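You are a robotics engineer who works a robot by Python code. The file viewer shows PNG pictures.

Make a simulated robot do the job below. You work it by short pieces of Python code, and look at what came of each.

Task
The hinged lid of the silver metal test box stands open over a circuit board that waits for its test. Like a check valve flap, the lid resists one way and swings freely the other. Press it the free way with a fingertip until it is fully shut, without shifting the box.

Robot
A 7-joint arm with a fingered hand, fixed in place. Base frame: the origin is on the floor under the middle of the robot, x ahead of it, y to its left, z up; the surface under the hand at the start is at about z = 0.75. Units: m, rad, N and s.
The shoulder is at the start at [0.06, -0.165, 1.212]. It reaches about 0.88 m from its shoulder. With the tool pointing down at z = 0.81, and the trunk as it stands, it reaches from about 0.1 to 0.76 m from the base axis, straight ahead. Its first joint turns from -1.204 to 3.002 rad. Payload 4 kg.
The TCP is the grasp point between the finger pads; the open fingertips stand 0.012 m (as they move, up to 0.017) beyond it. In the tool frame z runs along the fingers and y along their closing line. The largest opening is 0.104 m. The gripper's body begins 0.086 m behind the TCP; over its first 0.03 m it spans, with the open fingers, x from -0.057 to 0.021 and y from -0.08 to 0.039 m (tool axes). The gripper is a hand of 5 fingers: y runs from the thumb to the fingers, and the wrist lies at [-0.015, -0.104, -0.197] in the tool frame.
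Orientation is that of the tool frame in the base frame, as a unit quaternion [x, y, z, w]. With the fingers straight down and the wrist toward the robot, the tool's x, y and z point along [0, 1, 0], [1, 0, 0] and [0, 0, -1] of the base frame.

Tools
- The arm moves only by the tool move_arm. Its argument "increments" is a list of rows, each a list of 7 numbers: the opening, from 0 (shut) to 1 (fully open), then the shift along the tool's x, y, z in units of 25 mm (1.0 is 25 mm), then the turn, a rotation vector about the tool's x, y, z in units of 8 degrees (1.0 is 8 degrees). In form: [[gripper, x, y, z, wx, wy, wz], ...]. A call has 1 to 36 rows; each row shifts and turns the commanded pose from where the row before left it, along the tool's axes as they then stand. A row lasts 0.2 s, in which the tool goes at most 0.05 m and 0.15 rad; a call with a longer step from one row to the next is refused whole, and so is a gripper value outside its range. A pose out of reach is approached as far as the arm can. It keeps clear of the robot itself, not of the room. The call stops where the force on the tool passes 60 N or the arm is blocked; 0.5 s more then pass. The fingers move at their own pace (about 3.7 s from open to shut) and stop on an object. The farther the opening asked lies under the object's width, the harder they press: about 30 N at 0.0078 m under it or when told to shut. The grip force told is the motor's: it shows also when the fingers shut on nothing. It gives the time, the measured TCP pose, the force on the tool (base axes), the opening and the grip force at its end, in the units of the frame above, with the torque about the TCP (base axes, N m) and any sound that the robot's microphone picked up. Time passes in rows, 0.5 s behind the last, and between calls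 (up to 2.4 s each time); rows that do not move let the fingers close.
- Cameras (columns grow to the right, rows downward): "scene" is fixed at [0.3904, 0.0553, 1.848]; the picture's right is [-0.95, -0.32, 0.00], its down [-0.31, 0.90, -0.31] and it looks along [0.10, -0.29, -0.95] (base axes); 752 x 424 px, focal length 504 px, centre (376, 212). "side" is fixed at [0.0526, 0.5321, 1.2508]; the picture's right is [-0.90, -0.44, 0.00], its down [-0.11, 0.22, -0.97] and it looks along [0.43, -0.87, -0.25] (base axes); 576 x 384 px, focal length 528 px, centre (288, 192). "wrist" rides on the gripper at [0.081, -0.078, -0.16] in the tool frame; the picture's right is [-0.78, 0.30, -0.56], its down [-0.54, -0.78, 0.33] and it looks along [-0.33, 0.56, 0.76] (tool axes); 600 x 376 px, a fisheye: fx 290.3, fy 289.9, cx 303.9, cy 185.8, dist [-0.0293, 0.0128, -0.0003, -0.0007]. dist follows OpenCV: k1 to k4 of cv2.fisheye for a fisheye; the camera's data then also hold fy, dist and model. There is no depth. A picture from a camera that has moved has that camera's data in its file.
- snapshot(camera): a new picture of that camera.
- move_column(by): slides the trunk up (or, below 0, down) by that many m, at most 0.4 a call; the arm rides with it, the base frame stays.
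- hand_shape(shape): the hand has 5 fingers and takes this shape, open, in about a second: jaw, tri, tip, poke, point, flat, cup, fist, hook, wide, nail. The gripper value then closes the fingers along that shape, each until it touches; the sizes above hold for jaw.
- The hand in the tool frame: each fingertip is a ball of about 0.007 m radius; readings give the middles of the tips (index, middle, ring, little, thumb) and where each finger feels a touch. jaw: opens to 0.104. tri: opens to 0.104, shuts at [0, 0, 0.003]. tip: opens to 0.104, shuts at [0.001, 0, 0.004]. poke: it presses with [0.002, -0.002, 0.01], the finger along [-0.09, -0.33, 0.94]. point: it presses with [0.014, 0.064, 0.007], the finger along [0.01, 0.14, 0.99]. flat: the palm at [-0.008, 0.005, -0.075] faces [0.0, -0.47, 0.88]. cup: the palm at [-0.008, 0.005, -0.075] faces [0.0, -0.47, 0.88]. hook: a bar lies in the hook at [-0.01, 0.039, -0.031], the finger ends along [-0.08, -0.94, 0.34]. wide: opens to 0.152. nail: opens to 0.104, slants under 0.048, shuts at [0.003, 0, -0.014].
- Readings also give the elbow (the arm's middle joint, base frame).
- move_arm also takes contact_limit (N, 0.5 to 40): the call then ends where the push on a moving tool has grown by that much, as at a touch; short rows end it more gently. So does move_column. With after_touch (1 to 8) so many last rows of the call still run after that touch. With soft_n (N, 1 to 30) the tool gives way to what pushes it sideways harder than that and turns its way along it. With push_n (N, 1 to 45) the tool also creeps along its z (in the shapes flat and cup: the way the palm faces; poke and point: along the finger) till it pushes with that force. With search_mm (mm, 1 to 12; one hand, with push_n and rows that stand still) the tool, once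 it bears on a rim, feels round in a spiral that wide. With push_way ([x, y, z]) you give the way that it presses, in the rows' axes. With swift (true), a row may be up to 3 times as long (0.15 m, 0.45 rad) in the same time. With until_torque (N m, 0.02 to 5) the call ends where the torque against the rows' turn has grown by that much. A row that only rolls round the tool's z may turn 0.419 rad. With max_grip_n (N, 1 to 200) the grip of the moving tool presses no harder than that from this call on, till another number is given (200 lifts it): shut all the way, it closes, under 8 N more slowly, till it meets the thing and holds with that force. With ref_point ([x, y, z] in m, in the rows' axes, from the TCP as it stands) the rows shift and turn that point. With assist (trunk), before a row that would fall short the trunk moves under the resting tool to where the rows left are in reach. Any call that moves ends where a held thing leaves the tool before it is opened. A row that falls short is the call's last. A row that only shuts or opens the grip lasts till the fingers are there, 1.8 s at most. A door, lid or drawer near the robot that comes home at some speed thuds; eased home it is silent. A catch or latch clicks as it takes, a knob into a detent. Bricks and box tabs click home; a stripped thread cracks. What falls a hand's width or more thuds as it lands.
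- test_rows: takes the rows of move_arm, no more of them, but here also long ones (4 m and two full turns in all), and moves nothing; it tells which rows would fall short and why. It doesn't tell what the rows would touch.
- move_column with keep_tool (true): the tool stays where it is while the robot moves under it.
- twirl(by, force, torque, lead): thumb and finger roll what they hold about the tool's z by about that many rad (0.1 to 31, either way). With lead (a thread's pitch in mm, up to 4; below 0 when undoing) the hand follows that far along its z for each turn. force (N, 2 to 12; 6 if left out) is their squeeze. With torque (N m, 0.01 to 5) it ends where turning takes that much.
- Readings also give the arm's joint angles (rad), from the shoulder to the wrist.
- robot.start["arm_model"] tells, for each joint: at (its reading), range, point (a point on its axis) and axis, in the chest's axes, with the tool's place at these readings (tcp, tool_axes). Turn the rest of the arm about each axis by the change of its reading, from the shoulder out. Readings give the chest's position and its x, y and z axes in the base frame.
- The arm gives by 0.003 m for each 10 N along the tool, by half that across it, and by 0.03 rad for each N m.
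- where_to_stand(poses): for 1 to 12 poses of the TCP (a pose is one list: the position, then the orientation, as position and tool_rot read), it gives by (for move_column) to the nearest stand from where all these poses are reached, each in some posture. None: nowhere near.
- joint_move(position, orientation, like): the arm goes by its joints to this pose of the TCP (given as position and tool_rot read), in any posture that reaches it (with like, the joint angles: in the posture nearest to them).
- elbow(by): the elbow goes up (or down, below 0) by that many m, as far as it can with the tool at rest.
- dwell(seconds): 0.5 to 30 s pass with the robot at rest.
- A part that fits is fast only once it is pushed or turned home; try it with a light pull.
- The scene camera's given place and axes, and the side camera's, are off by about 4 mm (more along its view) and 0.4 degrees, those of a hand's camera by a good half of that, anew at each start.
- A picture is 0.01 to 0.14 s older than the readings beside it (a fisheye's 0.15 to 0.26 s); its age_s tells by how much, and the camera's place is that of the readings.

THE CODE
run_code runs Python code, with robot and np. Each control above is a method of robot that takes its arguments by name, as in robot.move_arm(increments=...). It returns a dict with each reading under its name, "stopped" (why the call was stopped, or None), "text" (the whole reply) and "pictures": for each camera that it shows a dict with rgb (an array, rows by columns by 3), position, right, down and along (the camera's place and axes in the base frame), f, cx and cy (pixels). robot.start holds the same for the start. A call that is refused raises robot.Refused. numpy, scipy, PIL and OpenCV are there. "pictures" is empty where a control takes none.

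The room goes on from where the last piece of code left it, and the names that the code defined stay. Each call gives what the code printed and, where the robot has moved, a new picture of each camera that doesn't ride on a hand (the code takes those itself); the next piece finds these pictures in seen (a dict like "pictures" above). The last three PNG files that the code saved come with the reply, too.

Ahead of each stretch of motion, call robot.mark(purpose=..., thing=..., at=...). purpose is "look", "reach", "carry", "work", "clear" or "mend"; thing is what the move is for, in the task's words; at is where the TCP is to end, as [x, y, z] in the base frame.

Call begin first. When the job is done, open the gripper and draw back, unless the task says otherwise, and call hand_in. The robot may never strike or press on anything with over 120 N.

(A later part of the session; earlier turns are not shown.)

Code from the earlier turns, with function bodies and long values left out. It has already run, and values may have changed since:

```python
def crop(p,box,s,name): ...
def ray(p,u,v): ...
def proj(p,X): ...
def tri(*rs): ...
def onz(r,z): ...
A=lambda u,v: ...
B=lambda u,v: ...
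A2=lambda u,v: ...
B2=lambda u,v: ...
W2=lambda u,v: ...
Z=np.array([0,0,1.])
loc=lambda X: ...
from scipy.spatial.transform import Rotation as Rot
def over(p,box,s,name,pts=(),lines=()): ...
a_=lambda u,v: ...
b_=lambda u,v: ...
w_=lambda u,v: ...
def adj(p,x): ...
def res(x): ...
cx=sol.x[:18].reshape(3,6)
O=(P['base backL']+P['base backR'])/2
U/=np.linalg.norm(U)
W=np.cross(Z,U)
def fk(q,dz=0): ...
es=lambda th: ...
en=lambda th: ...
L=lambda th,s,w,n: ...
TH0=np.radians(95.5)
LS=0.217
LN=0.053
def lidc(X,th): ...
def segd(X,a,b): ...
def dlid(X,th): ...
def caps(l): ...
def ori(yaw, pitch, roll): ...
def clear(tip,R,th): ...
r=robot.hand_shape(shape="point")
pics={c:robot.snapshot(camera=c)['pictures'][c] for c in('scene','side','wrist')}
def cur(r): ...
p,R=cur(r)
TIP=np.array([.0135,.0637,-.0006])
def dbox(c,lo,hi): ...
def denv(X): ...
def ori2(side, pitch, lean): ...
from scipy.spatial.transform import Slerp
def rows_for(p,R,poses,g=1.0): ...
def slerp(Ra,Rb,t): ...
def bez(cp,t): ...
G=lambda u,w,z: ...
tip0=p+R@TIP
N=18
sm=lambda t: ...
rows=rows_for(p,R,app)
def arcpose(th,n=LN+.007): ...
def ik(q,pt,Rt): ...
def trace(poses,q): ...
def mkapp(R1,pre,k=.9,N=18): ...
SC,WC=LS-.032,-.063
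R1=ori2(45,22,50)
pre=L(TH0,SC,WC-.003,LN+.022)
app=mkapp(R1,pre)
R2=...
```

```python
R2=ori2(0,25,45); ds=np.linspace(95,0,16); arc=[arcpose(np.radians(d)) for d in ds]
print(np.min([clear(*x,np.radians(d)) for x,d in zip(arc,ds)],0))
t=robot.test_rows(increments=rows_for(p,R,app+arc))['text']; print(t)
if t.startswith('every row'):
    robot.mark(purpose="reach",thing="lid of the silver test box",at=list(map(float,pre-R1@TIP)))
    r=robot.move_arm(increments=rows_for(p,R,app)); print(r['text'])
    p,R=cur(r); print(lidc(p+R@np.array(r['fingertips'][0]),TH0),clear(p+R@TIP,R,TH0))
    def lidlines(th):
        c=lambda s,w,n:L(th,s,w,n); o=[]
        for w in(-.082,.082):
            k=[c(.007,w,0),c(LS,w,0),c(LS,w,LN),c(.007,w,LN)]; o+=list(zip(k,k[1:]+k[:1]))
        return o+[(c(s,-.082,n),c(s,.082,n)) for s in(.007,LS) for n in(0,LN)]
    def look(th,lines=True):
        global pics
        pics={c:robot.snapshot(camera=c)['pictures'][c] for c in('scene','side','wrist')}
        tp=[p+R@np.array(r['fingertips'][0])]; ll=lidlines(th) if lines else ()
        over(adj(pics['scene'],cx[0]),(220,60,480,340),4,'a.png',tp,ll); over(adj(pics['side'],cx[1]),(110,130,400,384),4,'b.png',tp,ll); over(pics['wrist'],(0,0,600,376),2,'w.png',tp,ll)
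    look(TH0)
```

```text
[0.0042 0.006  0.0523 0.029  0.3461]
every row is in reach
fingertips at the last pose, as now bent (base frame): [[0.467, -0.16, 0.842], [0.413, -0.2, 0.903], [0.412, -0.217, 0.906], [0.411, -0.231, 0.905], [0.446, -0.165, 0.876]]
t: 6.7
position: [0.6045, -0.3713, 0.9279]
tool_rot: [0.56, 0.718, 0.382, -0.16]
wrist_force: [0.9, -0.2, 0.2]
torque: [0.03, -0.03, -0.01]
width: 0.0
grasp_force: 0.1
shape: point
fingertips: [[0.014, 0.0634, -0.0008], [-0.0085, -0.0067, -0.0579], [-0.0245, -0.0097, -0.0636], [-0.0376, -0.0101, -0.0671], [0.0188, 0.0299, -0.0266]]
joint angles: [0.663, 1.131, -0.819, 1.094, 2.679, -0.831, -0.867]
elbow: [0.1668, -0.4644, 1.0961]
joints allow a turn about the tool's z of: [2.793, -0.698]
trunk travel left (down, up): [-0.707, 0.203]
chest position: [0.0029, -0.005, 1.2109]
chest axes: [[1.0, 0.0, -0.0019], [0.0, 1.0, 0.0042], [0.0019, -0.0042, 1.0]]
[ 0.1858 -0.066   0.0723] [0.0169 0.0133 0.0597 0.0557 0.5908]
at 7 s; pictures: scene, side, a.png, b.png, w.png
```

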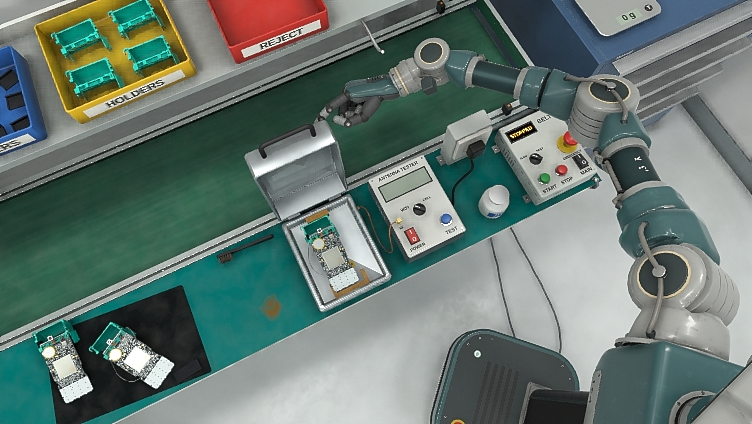

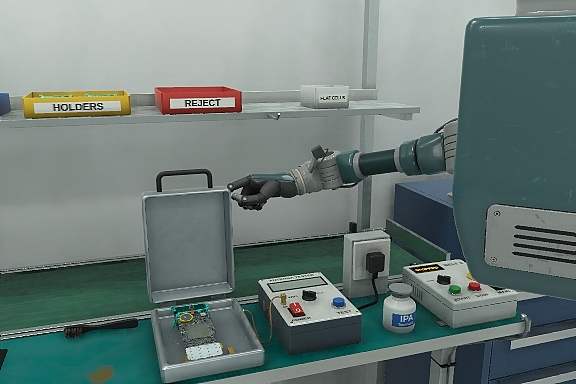

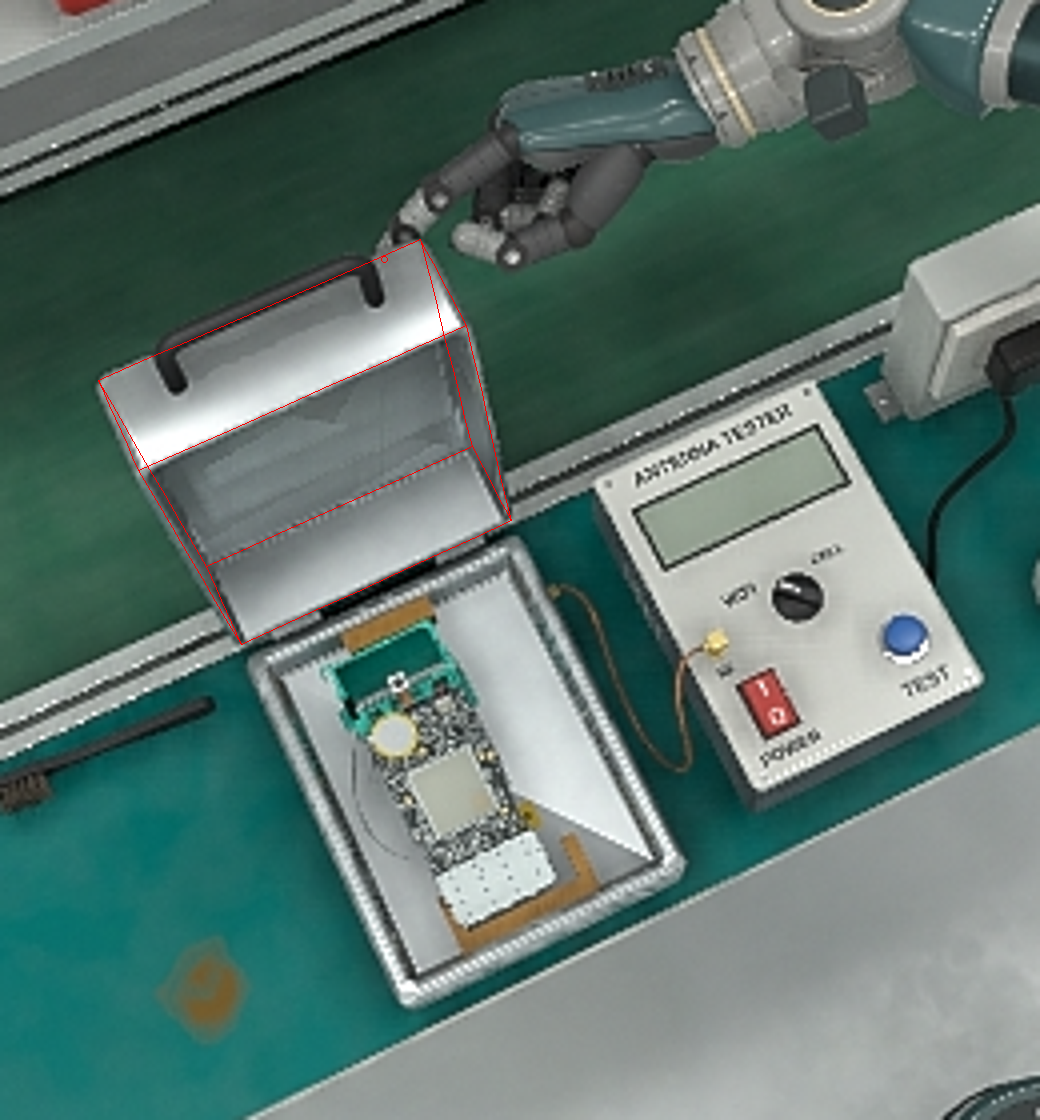

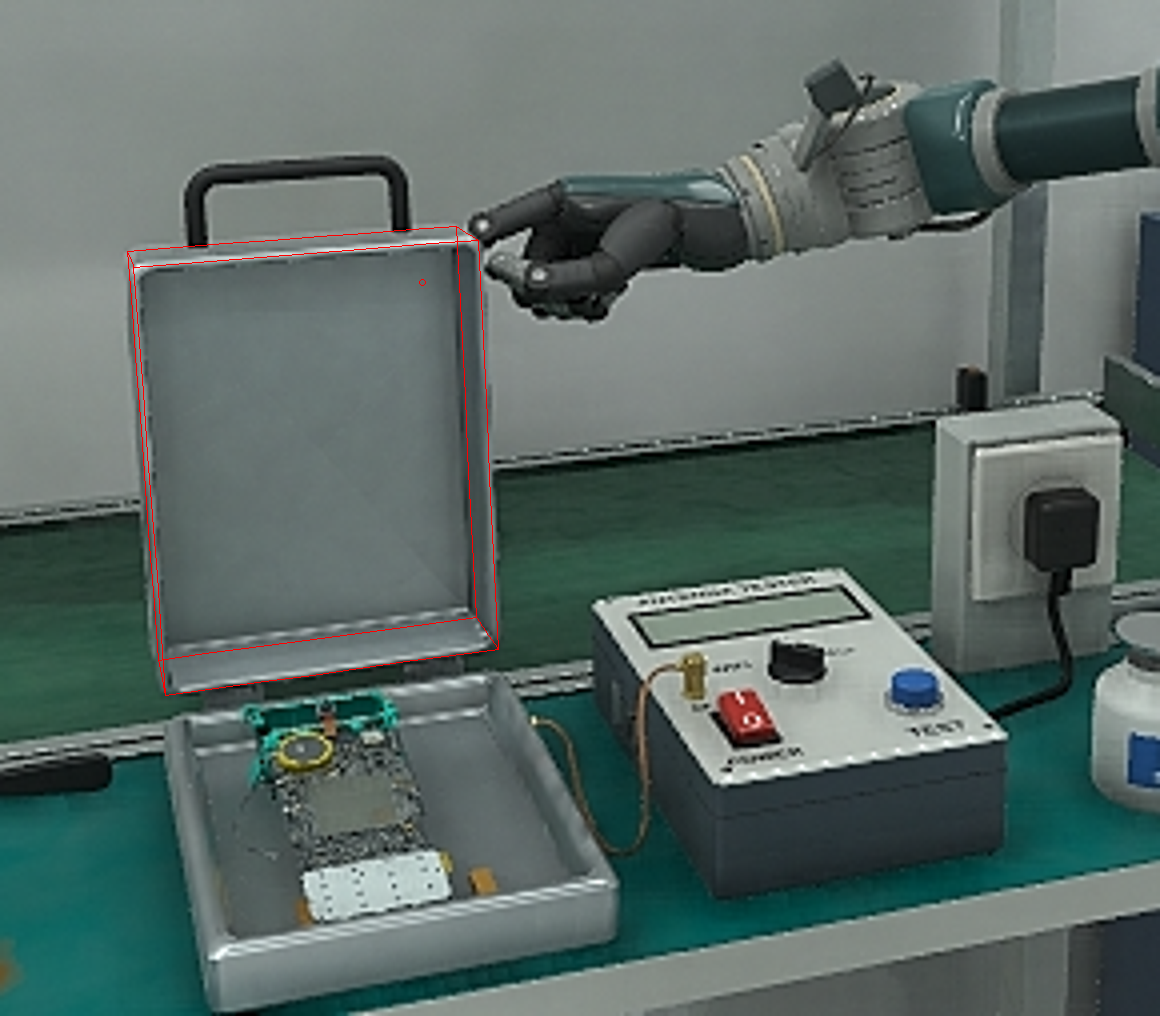

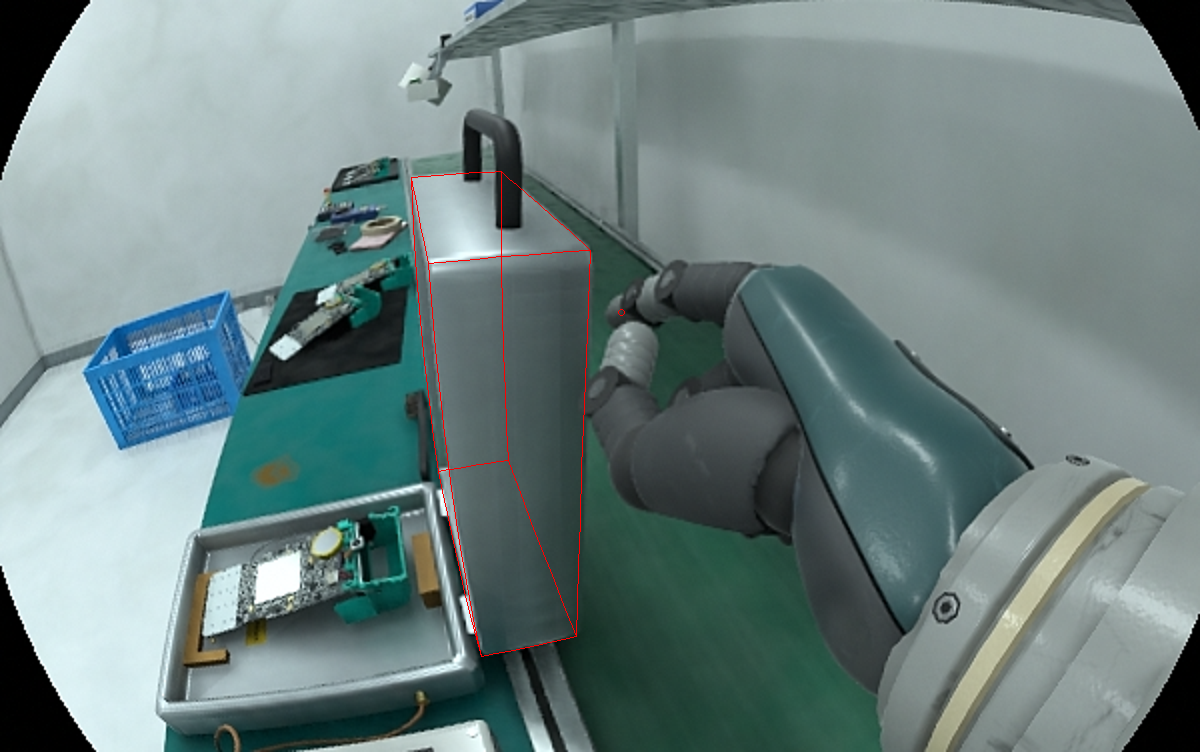

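```python
def arcR(th):
    f=np.clip((TH0-th)/(TH0-np.radians(6)),0,1)
    return ori2(45*(1-f**1.5),22+3*f+6*np.sin(np.pi*f),50-3*f)
def arcpose(th,n=LN+.007): return L(th,SC,WC,n),arcR(th)
ds=np.linspace(95.5,0,20); arc=[arcpose(np.radians(d)) for d in ds]
print(np.array([clear(*x,np.radians(d)) for x,d in zip(arc,ds)]).min(0))
trace(arc[::2],r['joint angles'])
t=robot.test_rows(increments=rows_for(p,R,arc))['text']; print(t)
if t.startswith('every row'):
    seg=[arcpose(TH0,LN+.015),arcpose(TH0,LN+.011)]+[arcpose(np.radians(d)) for d in np.linspace(95.5,82,11)]
    robot.mark(purpose="work",thing="lid of the silver test box",at=list(map(float,arc[-1][0]-arc[-1][1]@TIP)))
    r=robot.move_arm(increments=rows_for(p,R,seg),contact_limit=7); print(r['text'])
    p,R=cur(r); print(lidc(p+R@np.array(r['fingertips'][0]),np.radians(82)))
    look(np.radians(82))
```

```text
[0.0041 0.0089 0.0533 0.0283 0.3523]
[ 0.63  1.14 -0.81  1.13  2.7  -0.8  -0.87] [ 0.1621 -0.4676  1.0951]
[ 0.6   1.23 -0.83  1.3   2.7  -0.74 -0.79] [ 0.1425 -0.4803  1.1146]
[ 0.6   1.32 -0.87  1.46  2.66 -0.67 -0.69] [ 0.1265 -0.4899  1.1366]
[ 0.63  1.39 -0.93  1.61  2.57 -0.61 -0.54] [ 0.1139 -0.4963  1.157 ]
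[ 0.68  1.45 -1.    1.75  2.4  -0.56 -0.33] [ 0.1048 -0.4999  1.1725]
[ 0.73  1.48 -1.06  1.87  2.14 -0.53 -0.05] [ 0.0999 -0.5014  1.1813]
[ 0.78  1.48 -1.11  1.98  1.82 -0.55  0.28] [ 0.1007 -0.5014  1.1825]
[ 0.81  1.44 -1.15  2.07  1.53 -0.64  0.59] [ 0.109  -0.4996  1.1758]
[ 0.83  1.38 -1.17  2.12  1.3  -0.79  0.81] [ 0.1256 -0.4948  1.1612]
[ 0.83  1.29 -1.2   2.14  1.14 -0.94  0.95] [ 0.1473 -0.486   1.1414]
every row is in reach
fingertips at the last pose, as now bent (base frame): [[0.468, -0.16, 0.841], [0.418, -0.205, 0.906], [0.416, -0.222, 0.907], [0.417, -0.234, 0.907], [0.444, -0.167, 0.876]]
t: 9.8
position: [0.5685, -0.3334, 0.9429]
tool_rot: [0.566, 0.717, 0.362, -0.185]
wrist_force: [2.9, -3.2, 0.0]
torque: [0.03, 0.06, -0.18]
width: 0.0
grasp_force: 0.2
shape: point
fingertips: [[0.0152, 0.0619, 0.0002], [-0.0085, -0.0067, -0.0579], [-0.0245, -0.0097, -0.0636], [-0.0376, -0.0101, -0.0671], [0.0188, 0.0299, -0.0266]]
touch: [[0.018, 0.0595, 0.0031], -, -, -, -]
joint angles: [0.415, 1.206, -0.562, 1.386, 2.492, -0.731, -0.634]
elbow: [0.1296, -0.4784, 1.0995]
joints allow a turn about the tool's z of: [3.142, -1.222]
trunk travel left (down, up): [-0.707, 0.203]
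chest position: [0.0038, -0.0053, 1.2123]
chest axes: [[1.0, 0.0, -0.0025], [0.0001, 1.0, 0.0047], [0.0025, -0.0047, 1.0]]
[ 0.1824 -0.0631  0.0619]
at 10 s; pictures: scene, side, a.png, b.png, w.png
```

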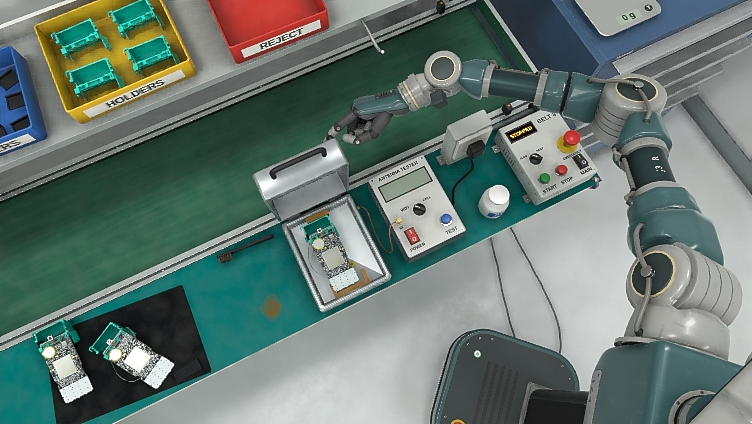

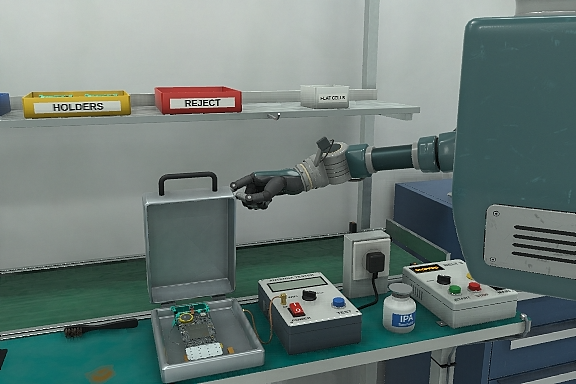

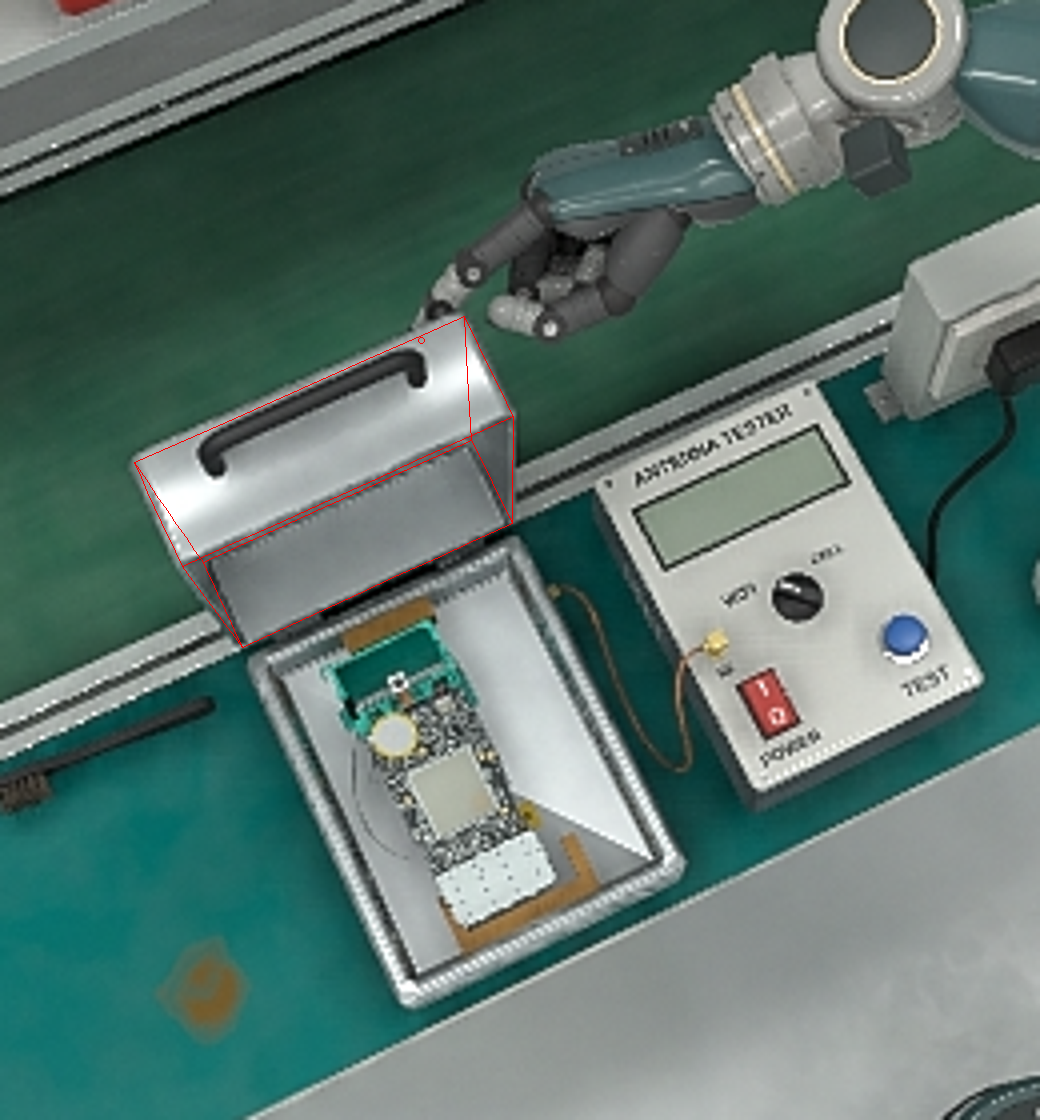

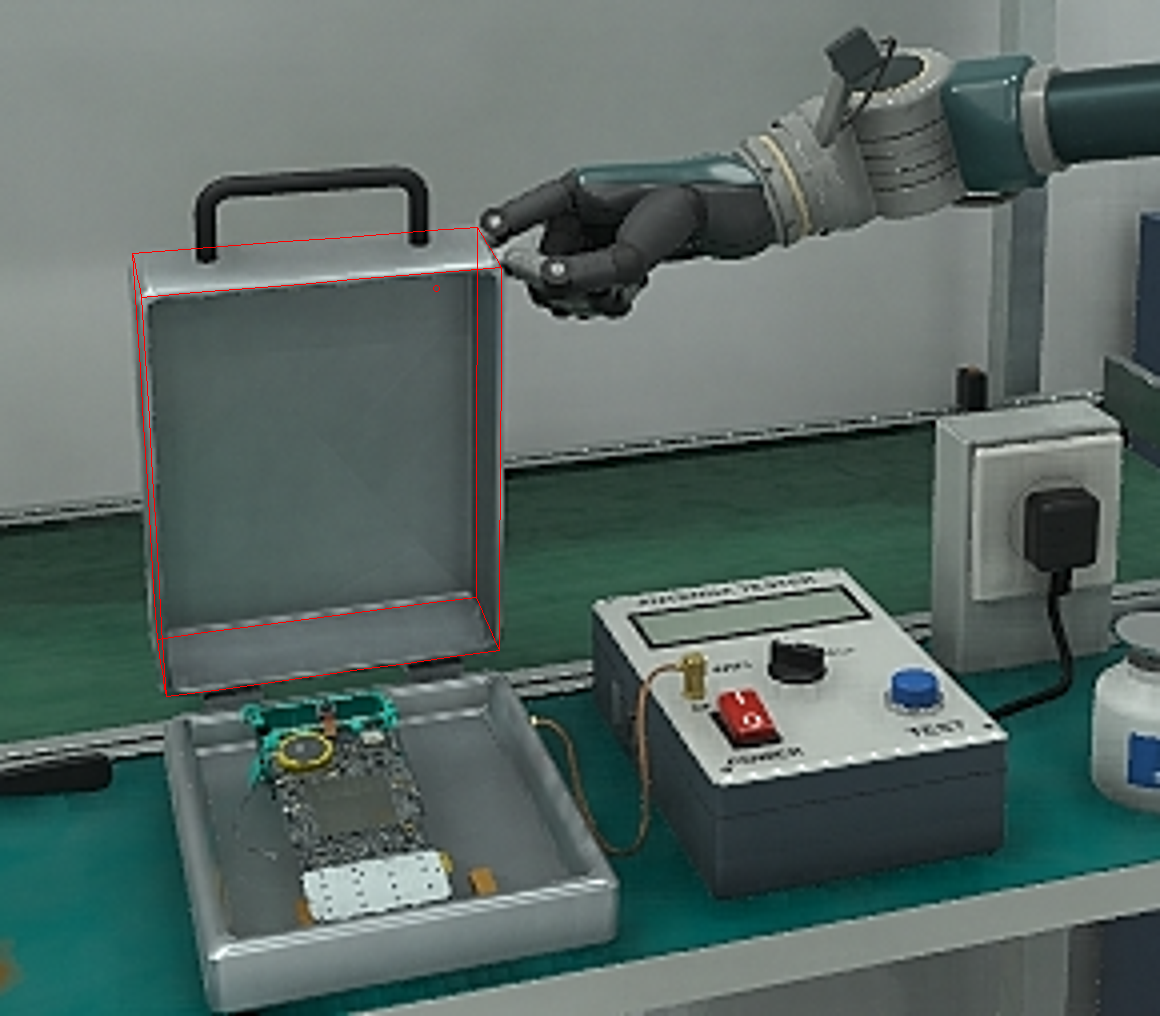

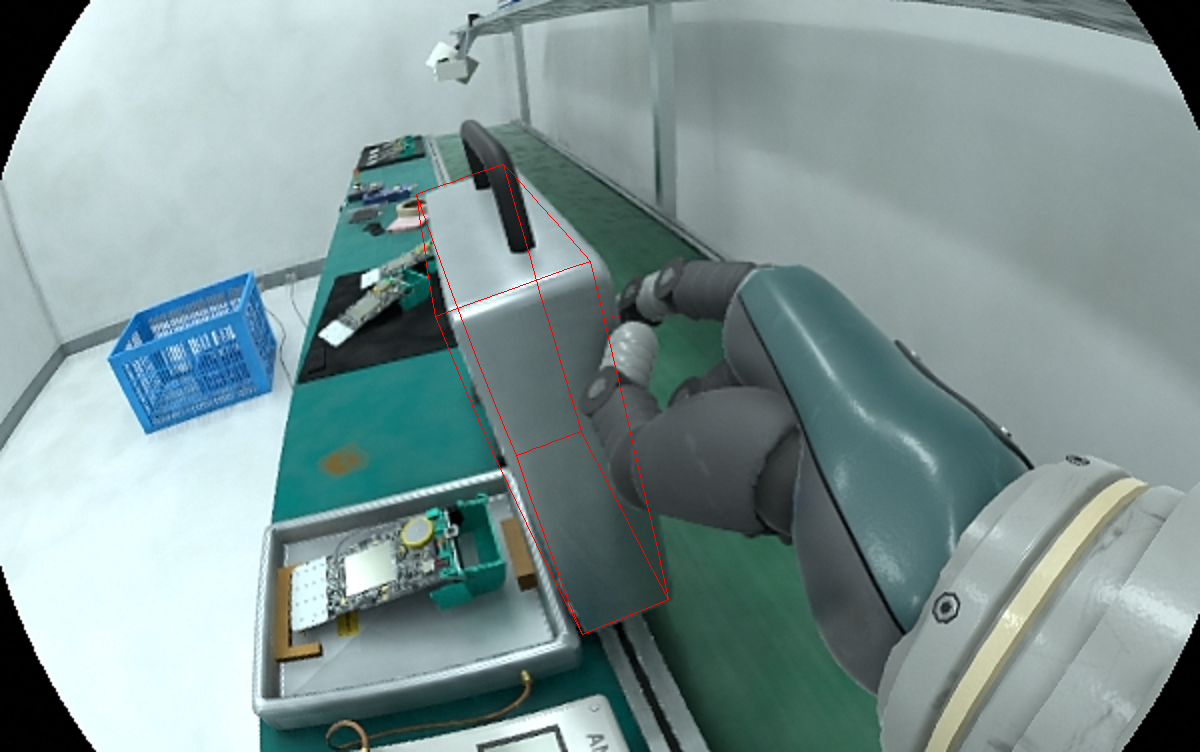

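```python
n=26; tt=np.arange(1,n+1)/n; ds=82-(82-9)*(0.5*tt+0.5*sm(tt))
seg=[arcpose(np.radians(d)) for d in ds]; rows=rows_for(p,R,seg)
t=robot.test_rows(increments=rows)['text']; print(t)
if t.startswith('every row'):
    robot.mark(purpose="work",thing="lid of the silver test box",at=list(map(float,seg[-1][0]-seg[-1][1]@TIP)))
    r=robot.move_arm(increments=rows); print(r['text'])
    p,R=cur(r); print(lidc(p+R@np.array(r['fingertips'][0]),np.radians(9)))
    look(np.radians(9))
```

```text
every row is in reach
fingertips at the last pose, as now bent (base frame): [[0.469, -0.167, 0.872], [0.419, -0.216, 0.935], [0.418, -0.233, 0.935], [0.419, -0.245, 0.934], [0.446, -0.177, 0.906]]
t: 15.2
position: [0.4085, -0.1879, 0.8835]
tool_rot: [0.669, 0.71, 0.024, -0.218]
wrist_force: [-0.2, -0.4, 0.4]
torque: [0.02, -0.04, 0.03]
width: 0.0962
grasp_force: 0.1
shape: point
fingertips: [[0.0137, 0.0624, -0.0003], [-0.0085, -0.0067, -0.0579], [-0.0245, -0.0097, -0.0636], [-0.0376, -0.0101, -0.0671], [0.0188, 0.0299, -0.0266]]
touch: [[0.0108, 0.0693, 0.0051], -, -, -, -]
joint angles: [0.545, 1.292, -0.859, 2.166, 1.169, -0.969, 0.866]
elbow: [0.1272, -0.4862, 1.1262]
joints allow a turn about the tool's z of: [2.269, -3.491]
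trunk travel left (down, up): [-0.707, 0.203]
chest position: [0.0022, -0.0035, 1.2098]
chest axes: [[1.0, 0.0, -0.0015], [0.0, 1.0, 0.0033], [0.0015, -0.0033, 1.0]]
[ 0.1898 -0.0679  0.0604]
at 15 s; pictures: scene, side, a.png, b.png, w.png
```

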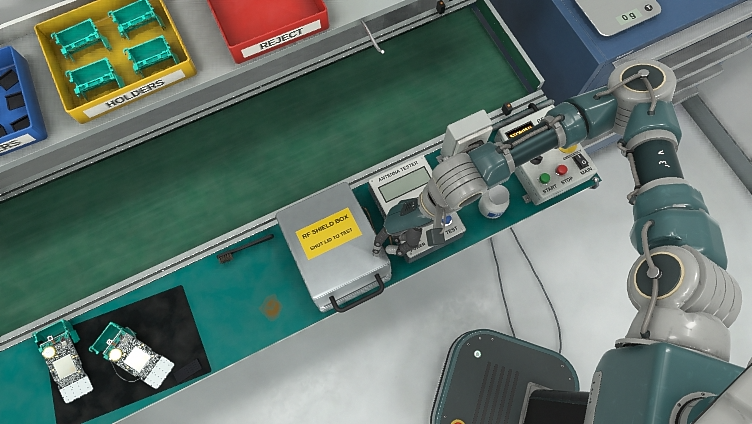

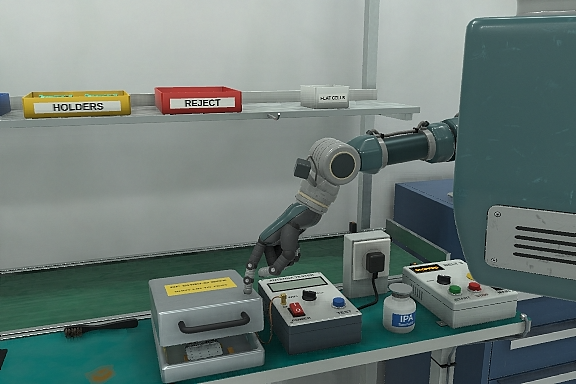

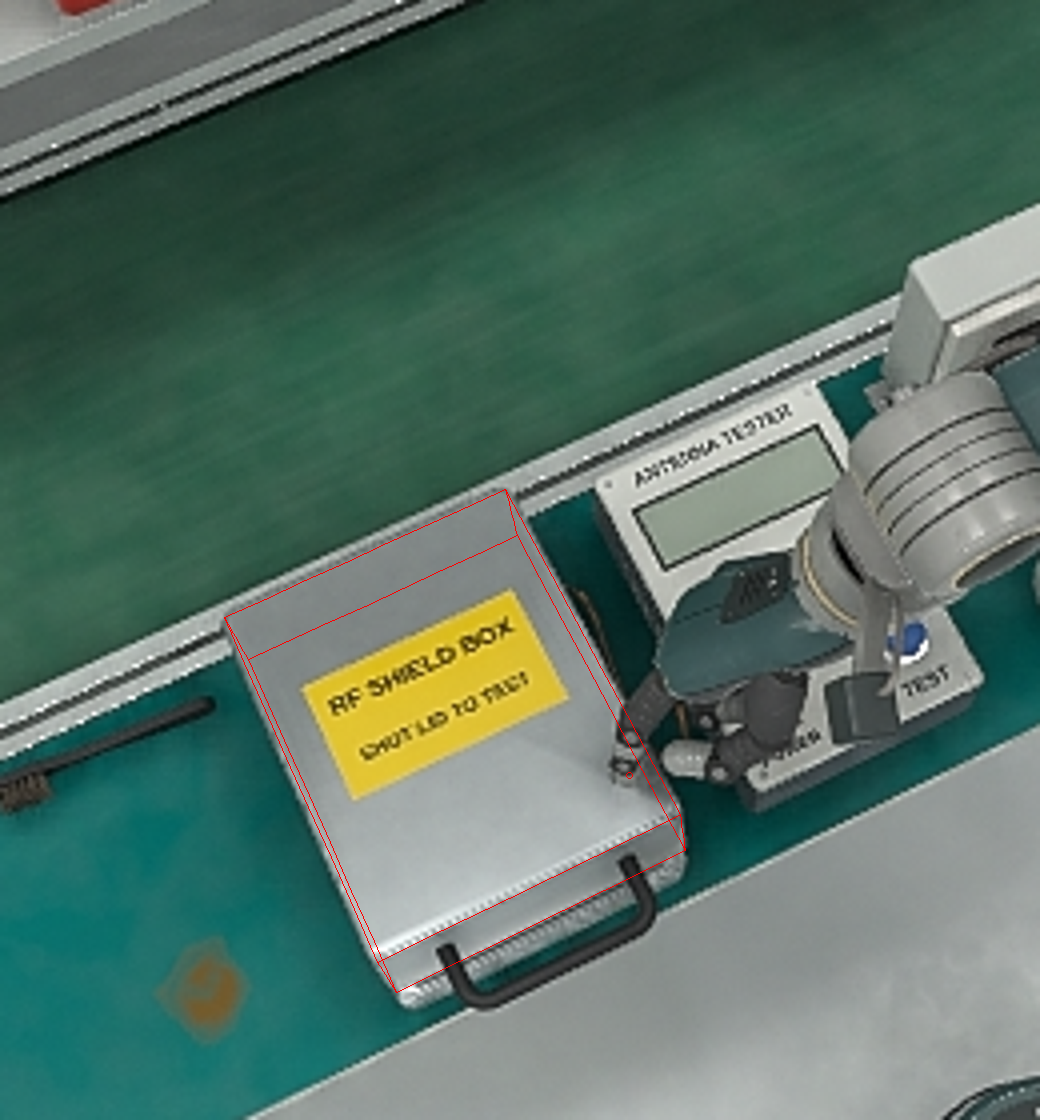

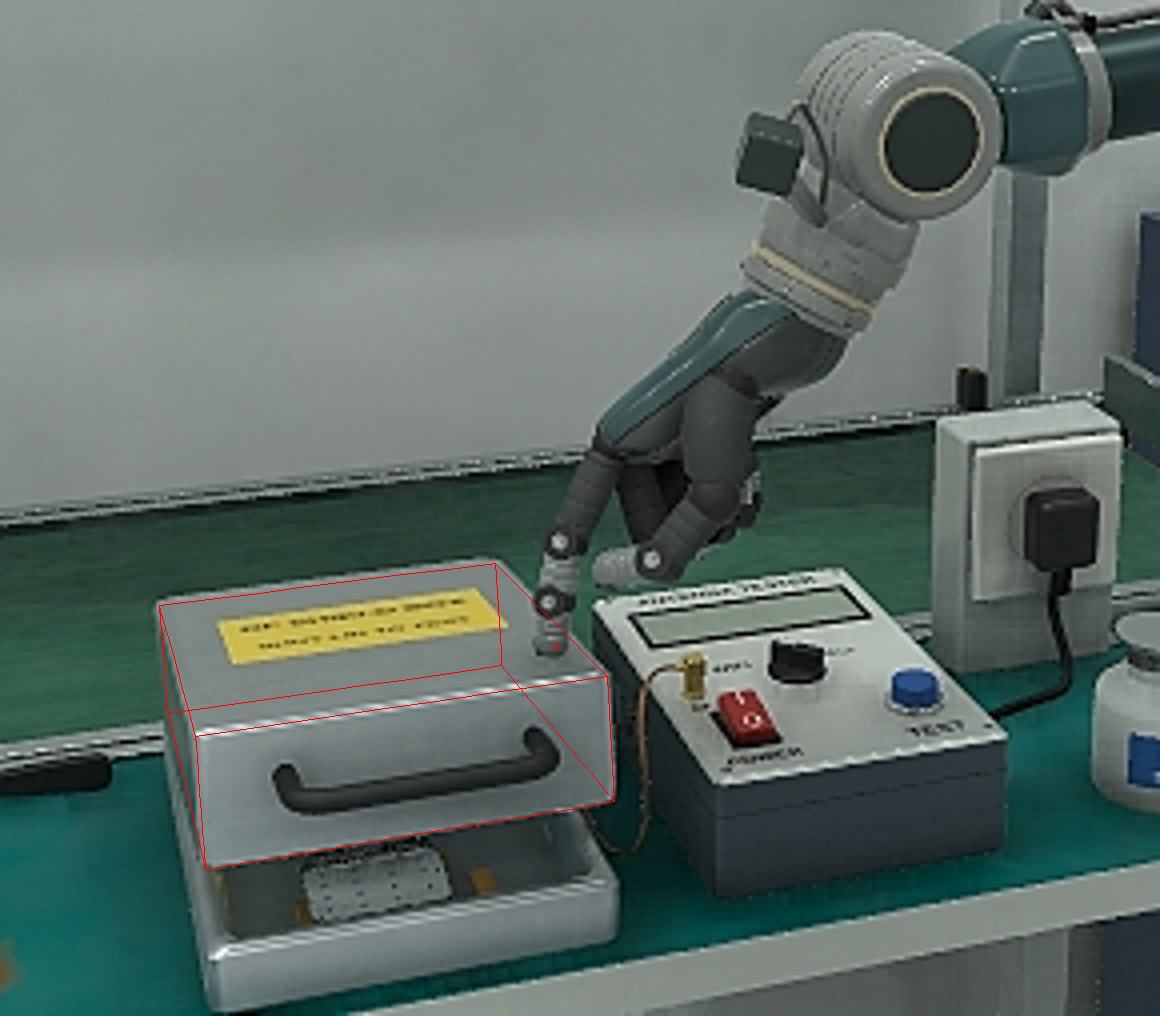

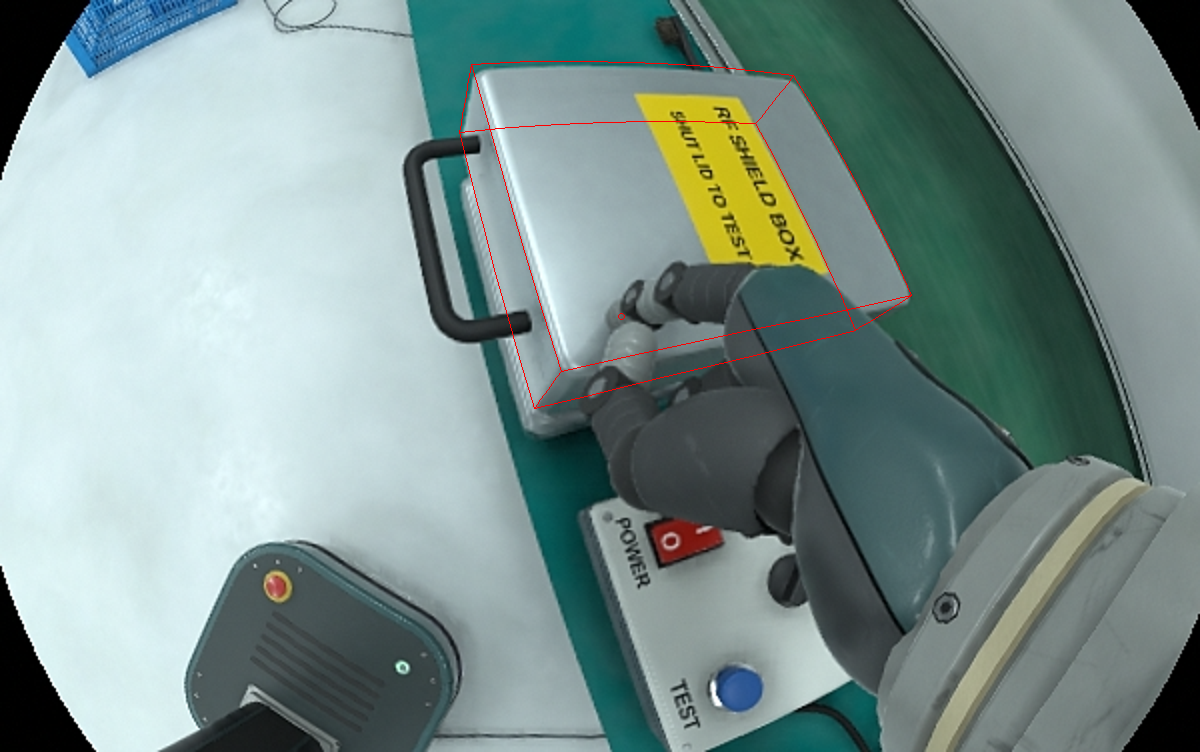

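```python
c=lidc(p+R@TIP,np.radians(9))
ds=list(np.linspace(9,2,7)[1:])+list(np.arange(1.5,-2.6,-.5))
seg=[(L(np.radians(d),*c),R) for d in ds]
robot.mark(purpose="work",thing="lid of the silver test box",at=list(map(float,L(0,*c)-R@TIP)))
r=robot.move_arm(increments=rows_for(p,R,seg),contact_limit=10); print(r['text'])
p,R=cur(r); print(lidc(p+R@np.array(r['fingertips'][0]),0))
look(0,False)
```

```text
t: 18.9
position: [0.4013, -0.1781, 0.8555]
tool_rot: [0.67, 0.709, 0.029, -0.217]
wrist_force: [1.1, -1.2, 2.1]
torque: [0.04, -0.15, -0.04]
width: 0.0962
grasp_force: 0.1
shape: point
fingertips: [[0.0138, 0.0631, -0.0008], [-0.0085, -0.0067, -0.0579], [-0.0245, -0.0097, -0.0636], [-0.0376, -0.0101, -0.0671], [0.0188, 0.0299, -0.0266]]
touch: [[0.01, 0.0697, 0.0048], -, -, -, -]
joint angles: [0.504, 1.267, -0.916, 2.161, 1.061, -0.904, 0.916]
elbow: [0.128, -0.4854, 1.1166]
joints allow a turn about the tool's z of: [2.269, -3.665]
trunk travel left (down, up): [-0.707, 0.203]
chest position: [0.001, -0.0037, 1.2113]
chest axes: [[1.0, 0.0003, -0.0013], [-0.0003, 1.0, 0.0034], [0.0013, -0.0034, 1.0]]
heard: click
stopped in row 15: the force on the tool changed by as much as was asked; the commanded pose now lies on the row's line, as far along as the tool got
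[ 0.1892 -0.0656  0.0622]
at 19 s; pictures: scene, side, a.png, b.png, w.png
```

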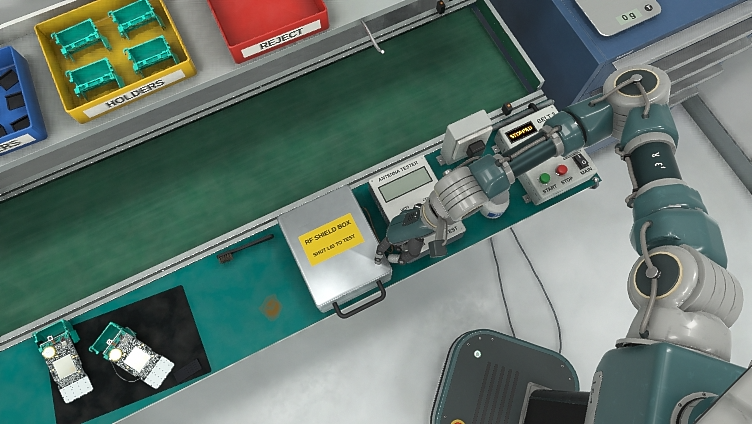

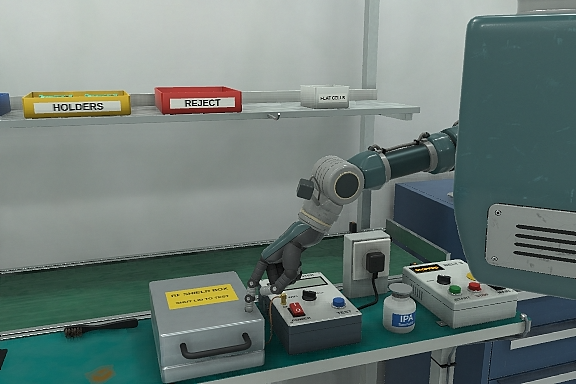

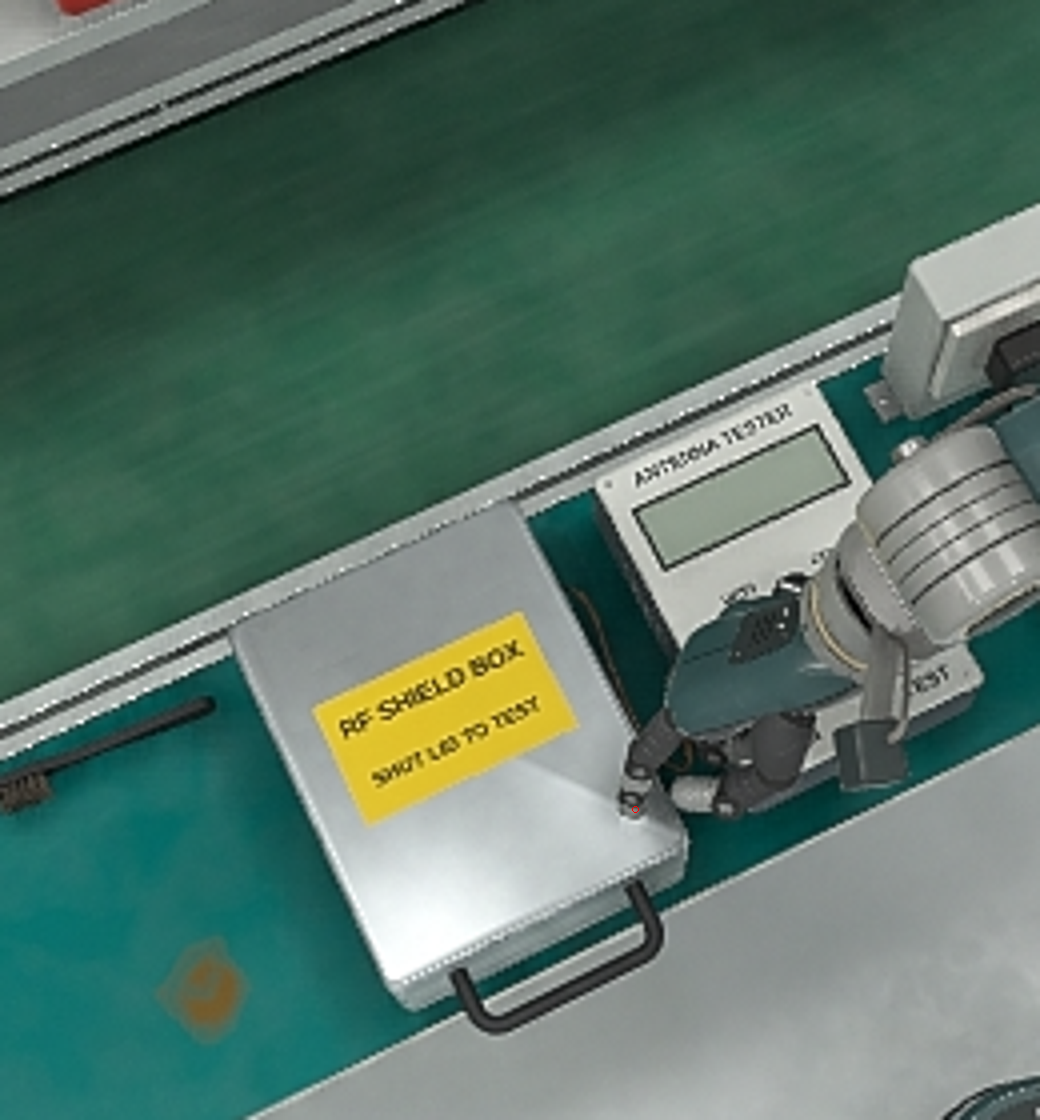

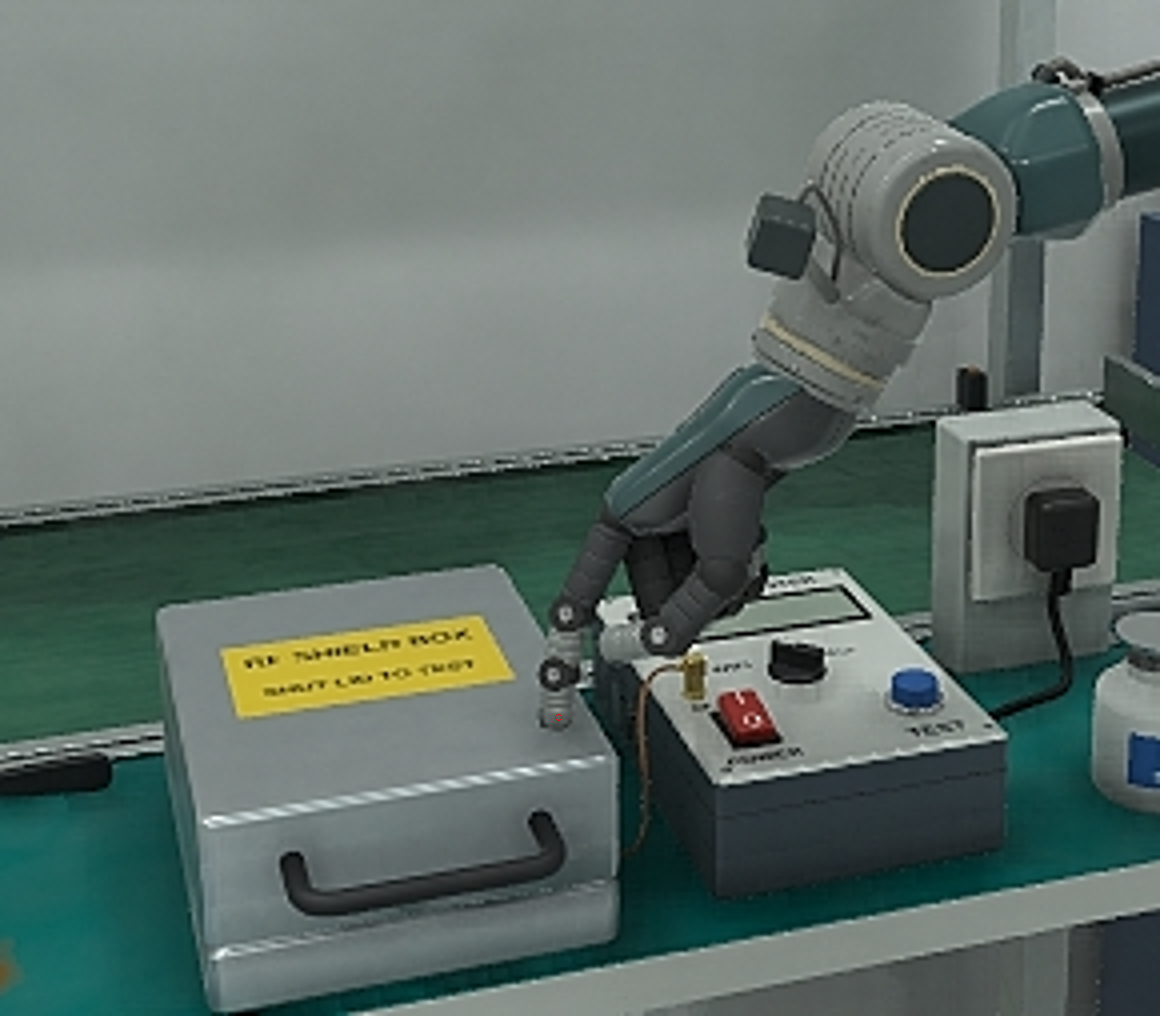

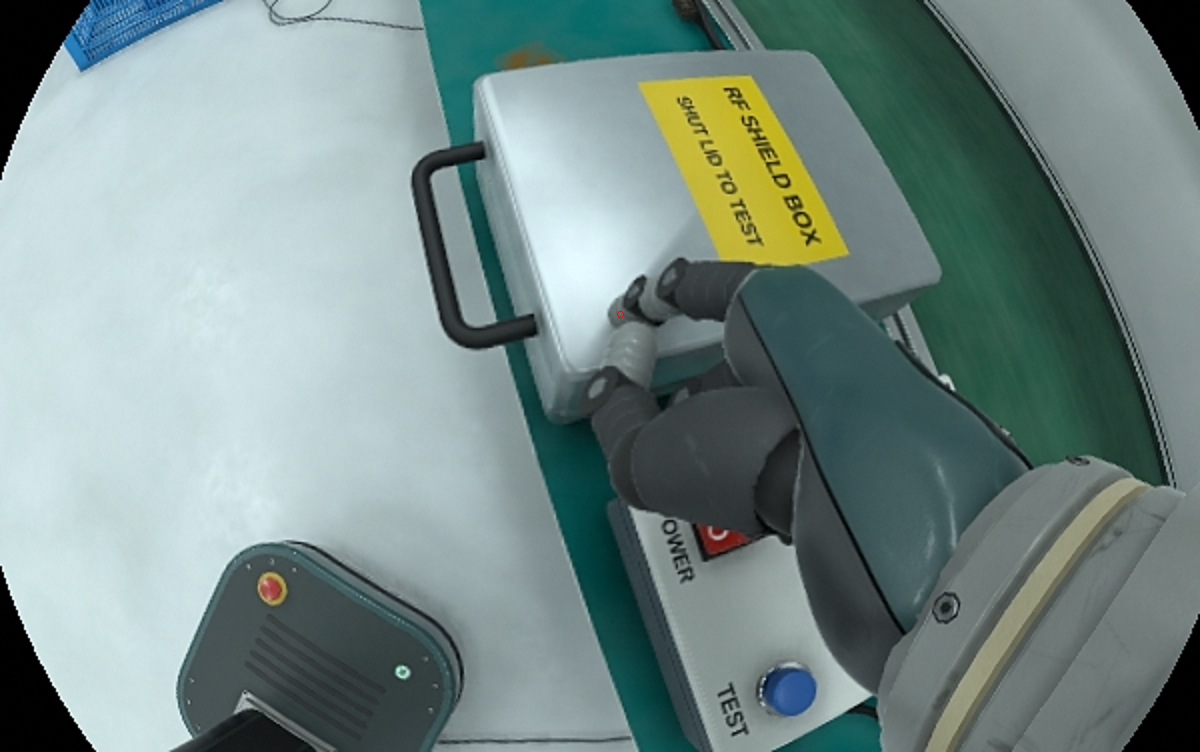

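```python
crop(pics['side'],(140,260,280,384),8,'a.png')
over(adj(pics['side'],cx[1]),(140,260,280,384),8,'b.png',(),lidlines(0))
s2,d2=adj(pics['scene'],cx[0]),adj(pics['side'],cx[1])
for n,a,b in [('label BL',(312,709),(221,650)),('label BR',(522,611),(481,615)),('label FL',(368,826),(237,718)),('label FR',(579,724),(514,679)),('footL',(459,974),(291,862)),('footR',(634,886),(540,823))]:
    X,e=tri(ray(s2,220+a[0]/4-.5,60+a[1]/4-.5),ray(d2,110+b[0]/4-.5,130+b[1]/4-.5)); print(n,lidc(X,0),np.array(e))
```

```text
label BL [0.0662 0.0602 0.0572] [0.0003 0.0003]
label BR [ 0.0662 -0.0598  0.0572] [0.0001 0.0001]
label FL [0.1352 0.06   0.0566] [0.0004 0.0004]
label FR [ 0.1344 -0.0597  0.0558] [0.0004 0.0004]
footL [0.2201 0.05   0.0344] [0.0001 0.0001]
footR [ 0.2189 -0.0497  0.0327] [0.0002 0.0002]
at 19 s; pictures: a.png, b.png
```

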